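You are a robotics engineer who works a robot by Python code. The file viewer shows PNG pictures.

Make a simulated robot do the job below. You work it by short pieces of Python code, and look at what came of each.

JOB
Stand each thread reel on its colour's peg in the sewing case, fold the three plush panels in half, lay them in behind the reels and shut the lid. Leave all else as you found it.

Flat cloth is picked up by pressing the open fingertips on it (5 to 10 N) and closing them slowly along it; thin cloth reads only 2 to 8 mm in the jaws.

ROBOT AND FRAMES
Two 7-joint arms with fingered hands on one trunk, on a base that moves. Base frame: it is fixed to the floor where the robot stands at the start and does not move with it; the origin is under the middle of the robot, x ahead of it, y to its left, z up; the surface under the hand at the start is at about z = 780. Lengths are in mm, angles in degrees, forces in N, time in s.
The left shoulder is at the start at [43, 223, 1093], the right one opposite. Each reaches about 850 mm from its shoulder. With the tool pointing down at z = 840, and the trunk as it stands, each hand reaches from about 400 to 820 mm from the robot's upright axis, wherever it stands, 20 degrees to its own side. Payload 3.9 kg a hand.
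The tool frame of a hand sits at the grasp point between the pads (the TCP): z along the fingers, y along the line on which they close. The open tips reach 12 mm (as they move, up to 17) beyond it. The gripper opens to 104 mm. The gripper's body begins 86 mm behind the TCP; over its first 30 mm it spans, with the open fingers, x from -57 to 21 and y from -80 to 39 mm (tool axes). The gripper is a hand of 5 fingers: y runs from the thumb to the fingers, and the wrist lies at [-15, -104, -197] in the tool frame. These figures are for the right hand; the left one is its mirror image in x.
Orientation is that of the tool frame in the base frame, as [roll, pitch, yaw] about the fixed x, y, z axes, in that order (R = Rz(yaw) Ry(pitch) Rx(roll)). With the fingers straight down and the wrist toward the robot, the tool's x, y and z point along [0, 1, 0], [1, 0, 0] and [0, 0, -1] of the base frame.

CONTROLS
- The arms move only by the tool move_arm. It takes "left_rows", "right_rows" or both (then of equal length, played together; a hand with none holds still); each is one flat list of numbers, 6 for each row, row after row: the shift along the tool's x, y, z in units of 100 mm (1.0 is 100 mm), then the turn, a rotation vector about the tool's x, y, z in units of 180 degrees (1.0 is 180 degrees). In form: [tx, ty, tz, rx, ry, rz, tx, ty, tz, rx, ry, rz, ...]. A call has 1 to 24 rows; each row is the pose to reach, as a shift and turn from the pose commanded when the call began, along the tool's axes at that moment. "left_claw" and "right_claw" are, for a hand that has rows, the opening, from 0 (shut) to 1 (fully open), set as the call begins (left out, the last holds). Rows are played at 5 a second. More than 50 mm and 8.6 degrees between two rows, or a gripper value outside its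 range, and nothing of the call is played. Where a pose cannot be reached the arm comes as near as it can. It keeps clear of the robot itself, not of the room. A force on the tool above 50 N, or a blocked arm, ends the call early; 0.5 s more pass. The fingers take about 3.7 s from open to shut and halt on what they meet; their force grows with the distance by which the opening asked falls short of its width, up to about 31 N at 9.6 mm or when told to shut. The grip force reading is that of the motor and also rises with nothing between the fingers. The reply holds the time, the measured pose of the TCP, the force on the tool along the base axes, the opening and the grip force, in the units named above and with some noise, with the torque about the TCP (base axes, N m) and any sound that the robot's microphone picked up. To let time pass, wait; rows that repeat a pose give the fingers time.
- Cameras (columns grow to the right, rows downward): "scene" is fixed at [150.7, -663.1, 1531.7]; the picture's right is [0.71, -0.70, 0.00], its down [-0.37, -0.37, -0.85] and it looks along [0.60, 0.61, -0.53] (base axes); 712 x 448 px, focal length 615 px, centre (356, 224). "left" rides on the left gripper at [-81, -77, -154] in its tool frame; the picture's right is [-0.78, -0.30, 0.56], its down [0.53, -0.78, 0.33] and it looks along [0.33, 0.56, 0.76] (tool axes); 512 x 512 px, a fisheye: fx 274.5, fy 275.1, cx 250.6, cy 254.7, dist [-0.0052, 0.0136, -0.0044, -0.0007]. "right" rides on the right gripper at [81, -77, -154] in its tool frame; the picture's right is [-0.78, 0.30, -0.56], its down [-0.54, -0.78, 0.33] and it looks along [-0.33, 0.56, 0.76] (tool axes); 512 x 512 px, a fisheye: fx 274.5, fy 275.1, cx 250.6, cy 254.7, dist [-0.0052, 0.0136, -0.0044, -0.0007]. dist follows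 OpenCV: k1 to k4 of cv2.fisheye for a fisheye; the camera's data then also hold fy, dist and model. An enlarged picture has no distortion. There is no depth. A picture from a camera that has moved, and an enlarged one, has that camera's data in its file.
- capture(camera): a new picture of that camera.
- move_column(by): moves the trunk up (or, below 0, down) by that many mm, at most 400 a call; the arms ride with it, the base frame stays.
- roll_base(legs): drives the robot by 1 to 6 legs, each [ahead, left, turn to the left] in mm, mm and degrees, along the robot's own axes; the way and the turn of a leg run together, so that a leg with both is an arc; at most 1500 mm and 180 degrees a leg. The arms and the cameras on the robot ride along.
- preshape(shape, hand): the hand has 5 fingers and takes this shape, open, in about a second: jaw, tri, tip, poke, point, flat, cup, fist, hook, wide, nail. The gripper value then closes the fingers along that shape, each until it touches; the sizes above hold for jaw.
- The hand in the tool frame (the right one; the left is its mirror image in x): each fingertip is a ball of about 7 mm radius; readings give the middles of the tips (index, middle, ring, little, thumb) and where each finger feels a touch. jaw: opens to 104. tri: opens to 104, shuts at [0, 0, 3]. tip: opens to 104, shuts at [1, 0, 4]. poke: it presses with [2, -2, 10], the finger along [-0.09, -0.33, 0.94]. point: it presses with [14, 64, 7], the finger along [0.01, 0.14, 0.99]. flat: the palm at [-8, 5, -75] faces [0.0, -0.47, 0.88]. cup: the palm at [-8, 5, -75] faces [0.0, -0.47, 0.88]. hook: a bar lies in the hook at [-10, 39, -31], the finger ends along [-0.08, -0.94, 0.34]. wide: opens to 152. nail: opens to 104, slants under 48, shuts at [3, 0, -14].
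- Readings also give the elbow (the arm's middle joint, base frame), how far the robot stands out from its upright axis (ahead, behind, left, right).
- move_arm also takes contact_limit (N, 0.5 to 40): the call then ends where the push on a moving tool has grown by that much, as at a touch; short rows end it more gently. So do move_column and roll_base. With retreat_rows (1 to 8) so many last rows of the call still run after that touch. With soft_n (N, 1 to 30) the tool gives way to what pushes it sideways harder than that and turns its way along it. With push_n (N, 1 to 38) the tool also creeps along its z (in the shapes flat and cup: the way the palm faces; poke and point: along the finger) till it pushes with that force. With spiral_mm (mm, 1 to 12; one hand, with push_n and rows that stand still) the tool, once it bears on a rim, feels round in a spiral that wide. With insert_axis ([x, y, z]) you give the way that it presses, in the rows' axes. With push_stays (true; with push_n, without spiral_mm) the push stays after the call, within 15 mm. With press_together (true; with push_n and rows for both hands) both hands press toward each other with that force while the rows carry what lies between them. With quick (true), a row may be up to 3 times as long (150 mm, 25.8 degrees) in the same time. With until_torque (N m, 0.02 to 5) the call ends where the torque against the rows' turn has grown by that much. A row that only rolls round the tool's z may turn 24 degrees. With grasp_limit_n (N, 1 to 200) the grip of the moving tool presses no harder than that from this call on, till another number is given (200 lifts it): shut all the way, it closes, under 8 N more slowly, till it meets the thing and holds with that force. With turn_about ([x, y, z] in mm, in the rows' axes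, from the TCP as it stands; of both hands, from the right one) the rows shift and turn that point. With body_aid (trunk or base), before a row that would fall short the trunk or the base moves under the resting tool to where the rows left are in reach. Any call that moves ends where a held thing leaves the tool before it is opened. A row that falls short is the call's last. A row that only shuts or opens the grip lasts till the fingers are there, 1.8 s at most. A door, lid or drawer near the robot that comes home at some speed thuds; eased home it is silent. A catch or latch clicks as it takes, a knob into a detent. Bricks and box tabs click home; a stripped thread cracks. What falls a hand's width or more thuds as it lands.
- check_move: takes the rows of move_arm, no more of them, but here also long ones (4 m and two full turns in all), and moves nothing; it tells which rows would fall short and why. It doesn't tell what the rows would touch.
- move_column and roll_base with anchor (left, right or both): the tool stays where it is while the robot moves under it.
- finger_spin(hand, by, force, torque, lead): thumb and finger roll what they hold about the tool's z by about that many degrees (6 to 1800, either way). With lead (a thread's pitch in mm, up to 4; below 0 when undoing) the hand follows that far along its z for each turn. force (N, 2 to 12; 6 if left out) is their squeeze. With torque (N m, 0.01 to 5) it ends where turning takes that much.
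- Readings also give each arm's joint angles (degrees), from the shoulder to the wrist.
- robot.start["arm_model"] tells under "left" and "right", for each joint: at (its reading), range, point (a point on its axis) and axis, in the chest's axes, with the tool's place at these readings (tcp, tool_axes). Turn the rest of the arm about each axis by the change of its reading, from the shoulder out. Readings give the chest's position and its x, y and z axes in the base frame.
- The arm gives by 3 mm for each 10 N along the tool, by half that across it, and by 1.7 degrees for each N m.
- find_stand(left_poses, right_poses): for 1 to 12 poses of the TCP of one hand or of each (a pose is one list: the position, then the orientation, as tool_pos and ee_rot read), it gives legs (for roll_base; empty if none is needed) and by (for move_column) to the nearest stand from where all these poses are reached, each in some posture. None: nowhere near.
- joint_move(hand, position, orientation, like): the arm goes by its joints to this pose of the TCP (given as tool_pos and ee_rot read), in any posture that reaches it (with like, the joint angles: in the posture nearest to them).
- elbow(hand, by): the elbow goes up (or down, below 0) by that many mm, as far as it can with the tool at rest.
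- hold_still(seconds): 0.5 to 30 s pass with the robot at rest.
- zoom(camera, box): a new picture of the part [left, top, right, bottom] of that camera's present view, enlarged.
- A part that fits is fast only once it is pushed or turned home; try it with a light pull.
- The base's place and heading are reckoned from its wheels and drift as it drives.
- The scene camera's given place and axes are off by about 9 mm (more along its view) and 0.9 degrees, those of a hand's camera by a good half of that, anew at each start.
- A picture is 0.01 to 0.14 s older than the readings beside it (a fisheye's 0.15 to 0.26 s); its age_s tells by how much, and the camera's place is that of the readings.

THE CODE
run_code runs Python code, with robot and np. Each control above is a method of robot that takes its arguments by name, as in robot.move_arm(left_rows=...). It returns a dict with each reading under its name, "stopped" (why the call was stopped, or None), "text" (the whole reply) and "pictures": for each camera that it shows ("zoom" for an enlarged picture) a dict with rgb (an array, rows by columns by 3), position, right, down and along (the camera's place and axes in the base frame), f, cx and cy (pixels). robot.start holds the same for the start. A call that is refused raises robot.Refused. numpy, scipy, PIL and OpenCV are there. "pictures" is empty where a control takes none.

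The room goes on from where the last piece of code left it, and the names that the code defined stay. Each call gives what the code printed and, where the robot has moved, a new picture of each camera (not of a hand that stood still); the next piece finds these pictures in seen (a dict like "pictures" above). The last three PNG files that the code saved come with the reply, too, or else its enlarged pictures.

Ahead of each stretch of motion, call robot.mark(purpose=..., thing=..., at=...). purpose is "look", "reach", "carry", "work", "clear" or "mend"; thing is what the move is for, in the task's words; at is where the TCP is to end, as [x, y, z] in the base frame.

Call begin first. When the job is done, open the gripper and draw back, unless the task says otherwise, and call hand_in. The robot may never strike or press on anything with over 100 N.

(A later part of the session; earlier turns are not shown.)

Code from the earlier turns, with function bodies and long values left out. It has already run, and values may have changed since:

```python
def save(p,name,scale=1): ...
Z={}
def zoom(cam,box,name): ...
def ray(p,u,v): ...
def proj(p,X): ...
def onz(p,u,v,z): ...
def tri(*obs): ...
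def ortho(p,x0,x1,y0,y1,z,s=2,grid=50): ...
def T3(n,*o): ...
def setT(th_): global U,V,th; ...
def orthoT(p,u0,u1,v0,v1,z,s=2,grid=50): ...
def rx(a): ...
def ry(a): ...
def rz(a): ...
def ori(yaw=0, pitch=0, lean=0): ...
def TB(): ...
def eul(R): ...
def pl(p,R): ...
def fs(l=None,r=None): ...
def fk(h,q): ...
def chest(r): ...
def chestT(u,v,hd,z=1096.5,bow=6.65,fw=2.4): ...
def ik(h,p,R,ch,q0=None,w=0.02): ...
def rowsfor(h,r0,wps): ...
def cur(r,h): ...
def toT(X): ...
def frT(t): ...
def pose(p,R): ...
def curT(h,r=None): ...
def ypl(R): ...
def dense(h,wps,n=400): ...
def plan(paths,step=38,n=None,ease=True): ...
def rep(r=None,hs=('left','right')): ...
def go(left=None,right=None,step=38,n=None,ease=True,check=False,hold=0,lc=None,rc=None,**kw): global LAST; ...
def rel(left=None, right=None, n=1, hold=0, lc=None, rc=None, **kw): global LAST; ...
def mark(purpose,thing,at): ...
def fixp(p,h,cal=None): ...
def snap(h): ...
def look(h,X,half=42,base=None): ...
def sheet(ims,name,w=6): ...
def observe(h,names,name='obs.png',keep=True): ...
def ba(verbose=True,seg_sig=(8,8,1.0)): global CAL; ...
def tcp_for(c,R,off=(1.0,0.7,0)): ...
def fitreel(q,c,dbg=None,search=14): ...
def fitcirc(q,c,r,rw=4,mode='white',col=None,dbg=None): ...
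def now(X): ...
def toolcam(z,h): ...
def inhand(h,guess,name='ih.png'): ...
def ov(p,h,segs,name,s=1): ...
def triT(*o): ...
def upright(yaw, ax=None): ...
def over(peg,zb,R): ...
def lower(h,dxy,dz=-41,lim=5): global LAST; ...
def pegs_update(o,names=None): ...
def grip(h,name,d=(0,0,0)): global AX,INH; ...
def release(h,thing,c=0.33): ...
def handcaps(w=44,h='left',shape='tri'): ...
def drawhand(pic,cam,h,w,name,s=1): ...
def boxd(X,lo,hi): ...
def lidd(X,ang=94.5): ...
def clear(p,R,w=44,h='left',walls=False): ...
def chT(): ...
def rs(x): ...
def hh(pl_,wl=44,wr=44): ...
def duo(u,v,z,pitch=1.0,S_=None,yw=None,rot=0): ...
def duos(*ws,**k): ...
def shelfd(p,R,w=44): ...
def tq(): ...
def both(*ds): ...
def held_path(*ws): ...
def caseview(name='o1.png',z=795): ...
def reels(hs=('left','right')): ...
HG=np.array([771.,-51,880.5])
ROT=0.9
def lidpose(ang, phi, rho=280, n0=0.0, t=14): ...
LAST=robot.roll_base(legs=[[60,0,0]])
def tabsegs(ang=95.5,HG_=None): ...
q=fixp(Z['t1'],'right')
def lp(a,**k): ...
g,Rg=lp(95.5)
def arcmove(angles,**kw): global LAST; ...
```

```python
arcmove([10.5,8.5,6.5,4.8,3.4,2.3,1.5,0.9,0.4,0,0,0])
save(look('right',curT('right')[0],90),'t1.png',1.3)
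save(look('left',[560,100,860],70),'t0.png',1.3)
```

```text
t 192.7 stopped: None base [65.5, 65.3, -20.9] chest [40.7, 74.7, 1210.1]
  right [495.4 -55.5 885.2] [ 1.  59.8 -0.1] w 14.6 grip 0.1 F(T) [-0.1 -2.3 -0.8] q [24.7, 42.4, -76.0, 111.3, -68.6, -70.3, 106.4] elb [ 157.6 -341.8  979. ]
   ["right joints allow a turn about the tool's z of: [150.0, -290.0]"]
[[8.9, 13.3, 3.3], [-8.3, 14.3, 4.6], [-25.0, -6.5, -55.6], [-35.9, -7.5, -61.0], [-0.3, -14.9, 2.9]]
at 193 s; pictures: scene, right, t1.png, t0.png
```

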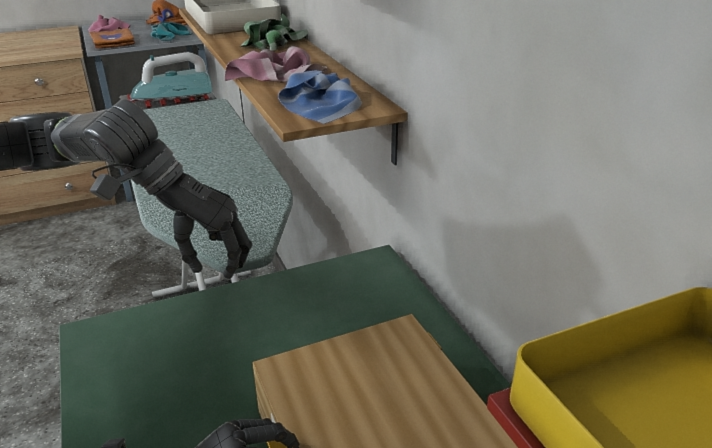

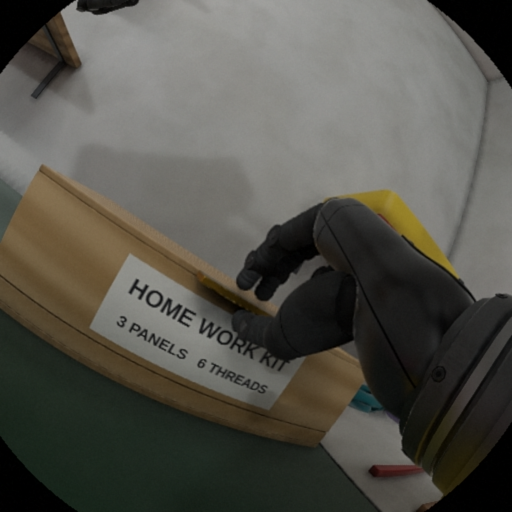

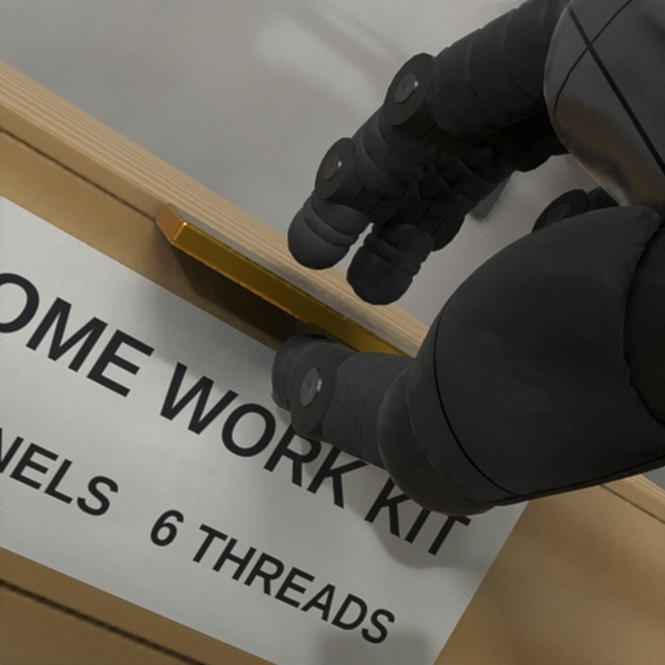

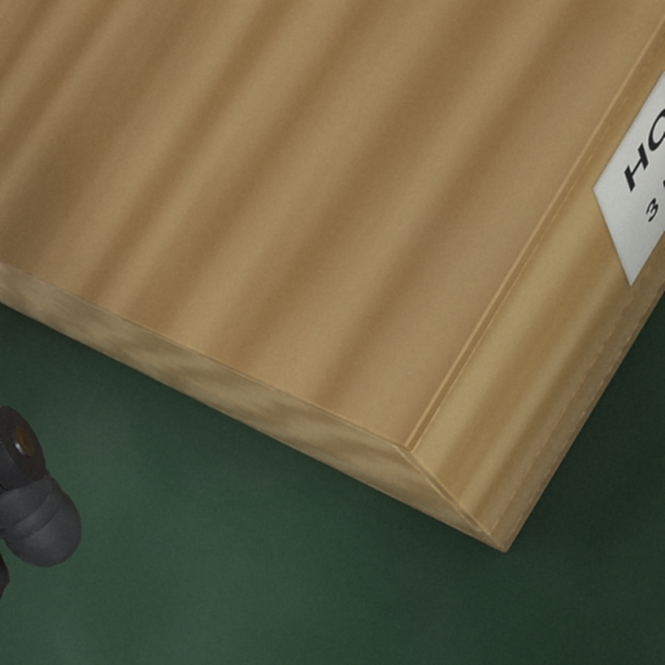

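```python
mark('clear','sewing case',[430,-210,1060])
p,R=curT('right');pL,RL=curT('left')
W=[(p+[-42,-2,2],R),((435,-115,920),ori(3,30)),((440,-180,985),ori(6,5)),((430,-210,1060),ori(6,0))]
WL=[(pL+[-10,10,5],RL),(pL+[-25,25,12],RL),(pL+[-40,42,22],RL),(pL+[-50,55,30],RL)]
go(right=W,left=WL,check=True)
print([round(float((boxd(a+handcaps(100,'right')[:,:3]@b.T,[481,-218,780],[776,118,887])-handcaps(100,'right')[:,3]).min())) for a,b in plan({'right':W},step=32)['right']])
go(right=W,left=WL,rc=1.0,lc=1.0,step=32,hold=1)
bl=snap('left');br=snap('right')
save(np.hstack([ortho(fixp(bl,'left'),440,850,-280,180,886,1.5,50),ortho(fixp(br,'right'),440,850,-280,180,886,1.5,50)]),'o1.png')
save(look('left',[600,118,860],70),'t0.png',1.3)
```

```text
13 rows; every row is in reach
left fingertips at the last pose, as now bent (base frame): [[496.0, 59.0, 1036.0], [510.0, 71.0, 1036.0], [503.0, 105.0, 1096.0], [510.0, 114.0, 1101.0], [472.0, 103.0, 1037.0]]
right fingertips at the last pose, as now bent (base frame): [[340.0, -345.0, 1055.0], [336.0, -363.0, 1055.0], [312.0, -373.0, 1114.0], [308.0, -383.0, 1120.0], [311.0, -347.0, 1056.0]]
[26, 40, 40, 41, 43, 46, 50, 54, 61, 70, 81, 96, 119, 148, 162]
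t 196.9 stopped: None base [65.5, 65.3, -20.9] chest [40.1, 74.4, 1210.9]
  left [ 430.   254.3 1040. ] [-30.1  -0.1   0.1] w 95.9 grip 0.0 F(T) [-0.  -0.4 -0.1] q [64.8, 58.5, -53.5, 132.1, 66.2, -79.7, 37.7] elb [ 228.7  581.6 1140. ]
  right [ 429.6 -209.7 1058.8] [ 6.   0.1 -0.1] w 96.1 grip 0.1 F(T) [0.3 0.  0.3] q [66.7, 78.7, -53.4, 131.4, 68.8, -76.1, 45.6] elb [ 127.8 -453.3 1189. ]
   ["left joints allow a turn about the tool's z of: [210.0, -120.0]", "right joints allow a turn about the tool's z of: [120.0, -210.0]"]
at 198 s; pictures: scene, right, left, o1.png, t0.png
```

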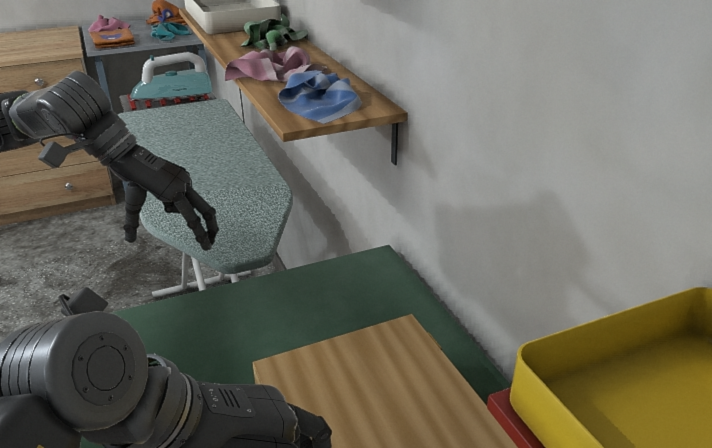

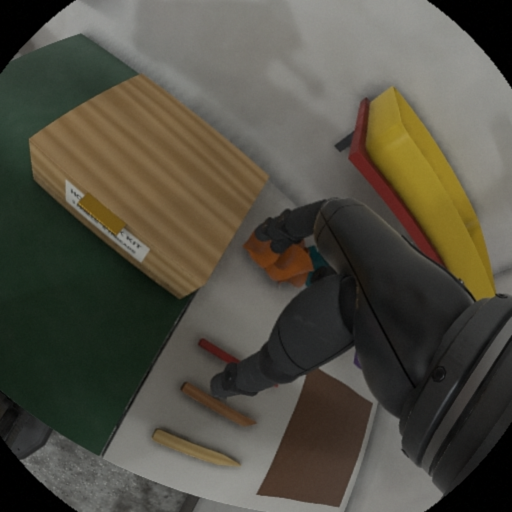

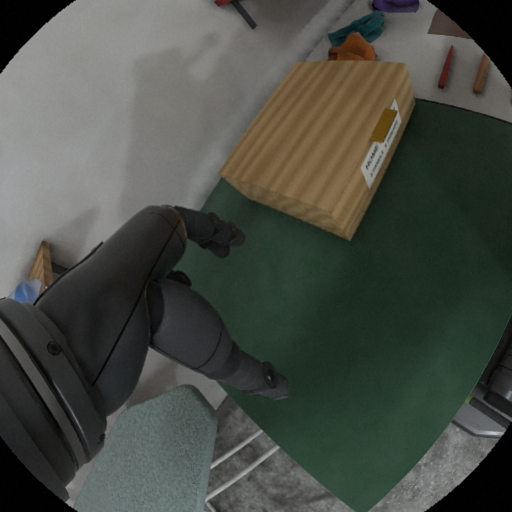

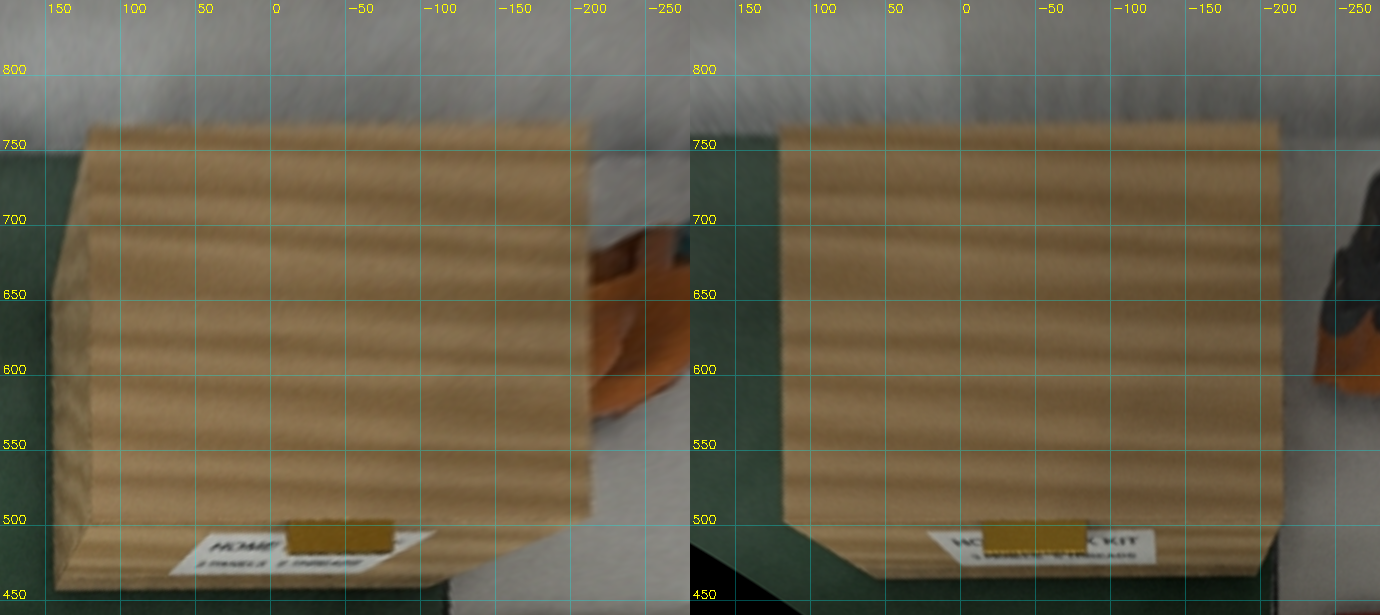

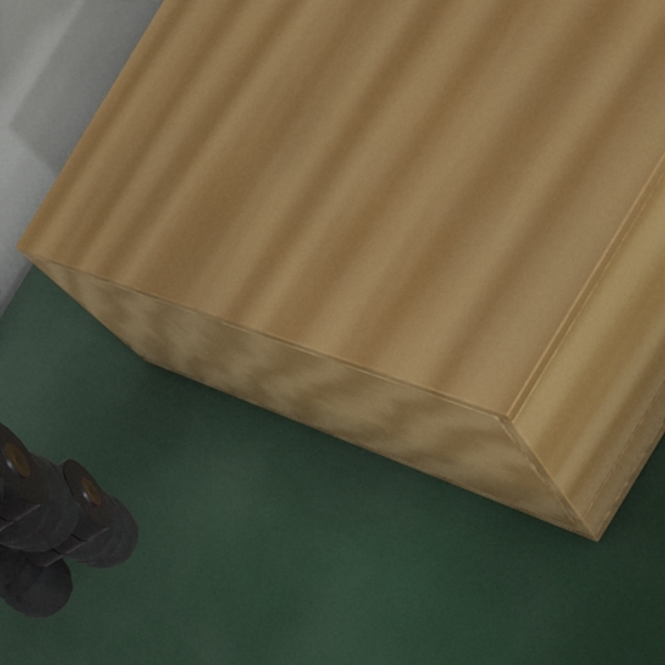

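Request:
hand_in()

```text
Handed in.
```

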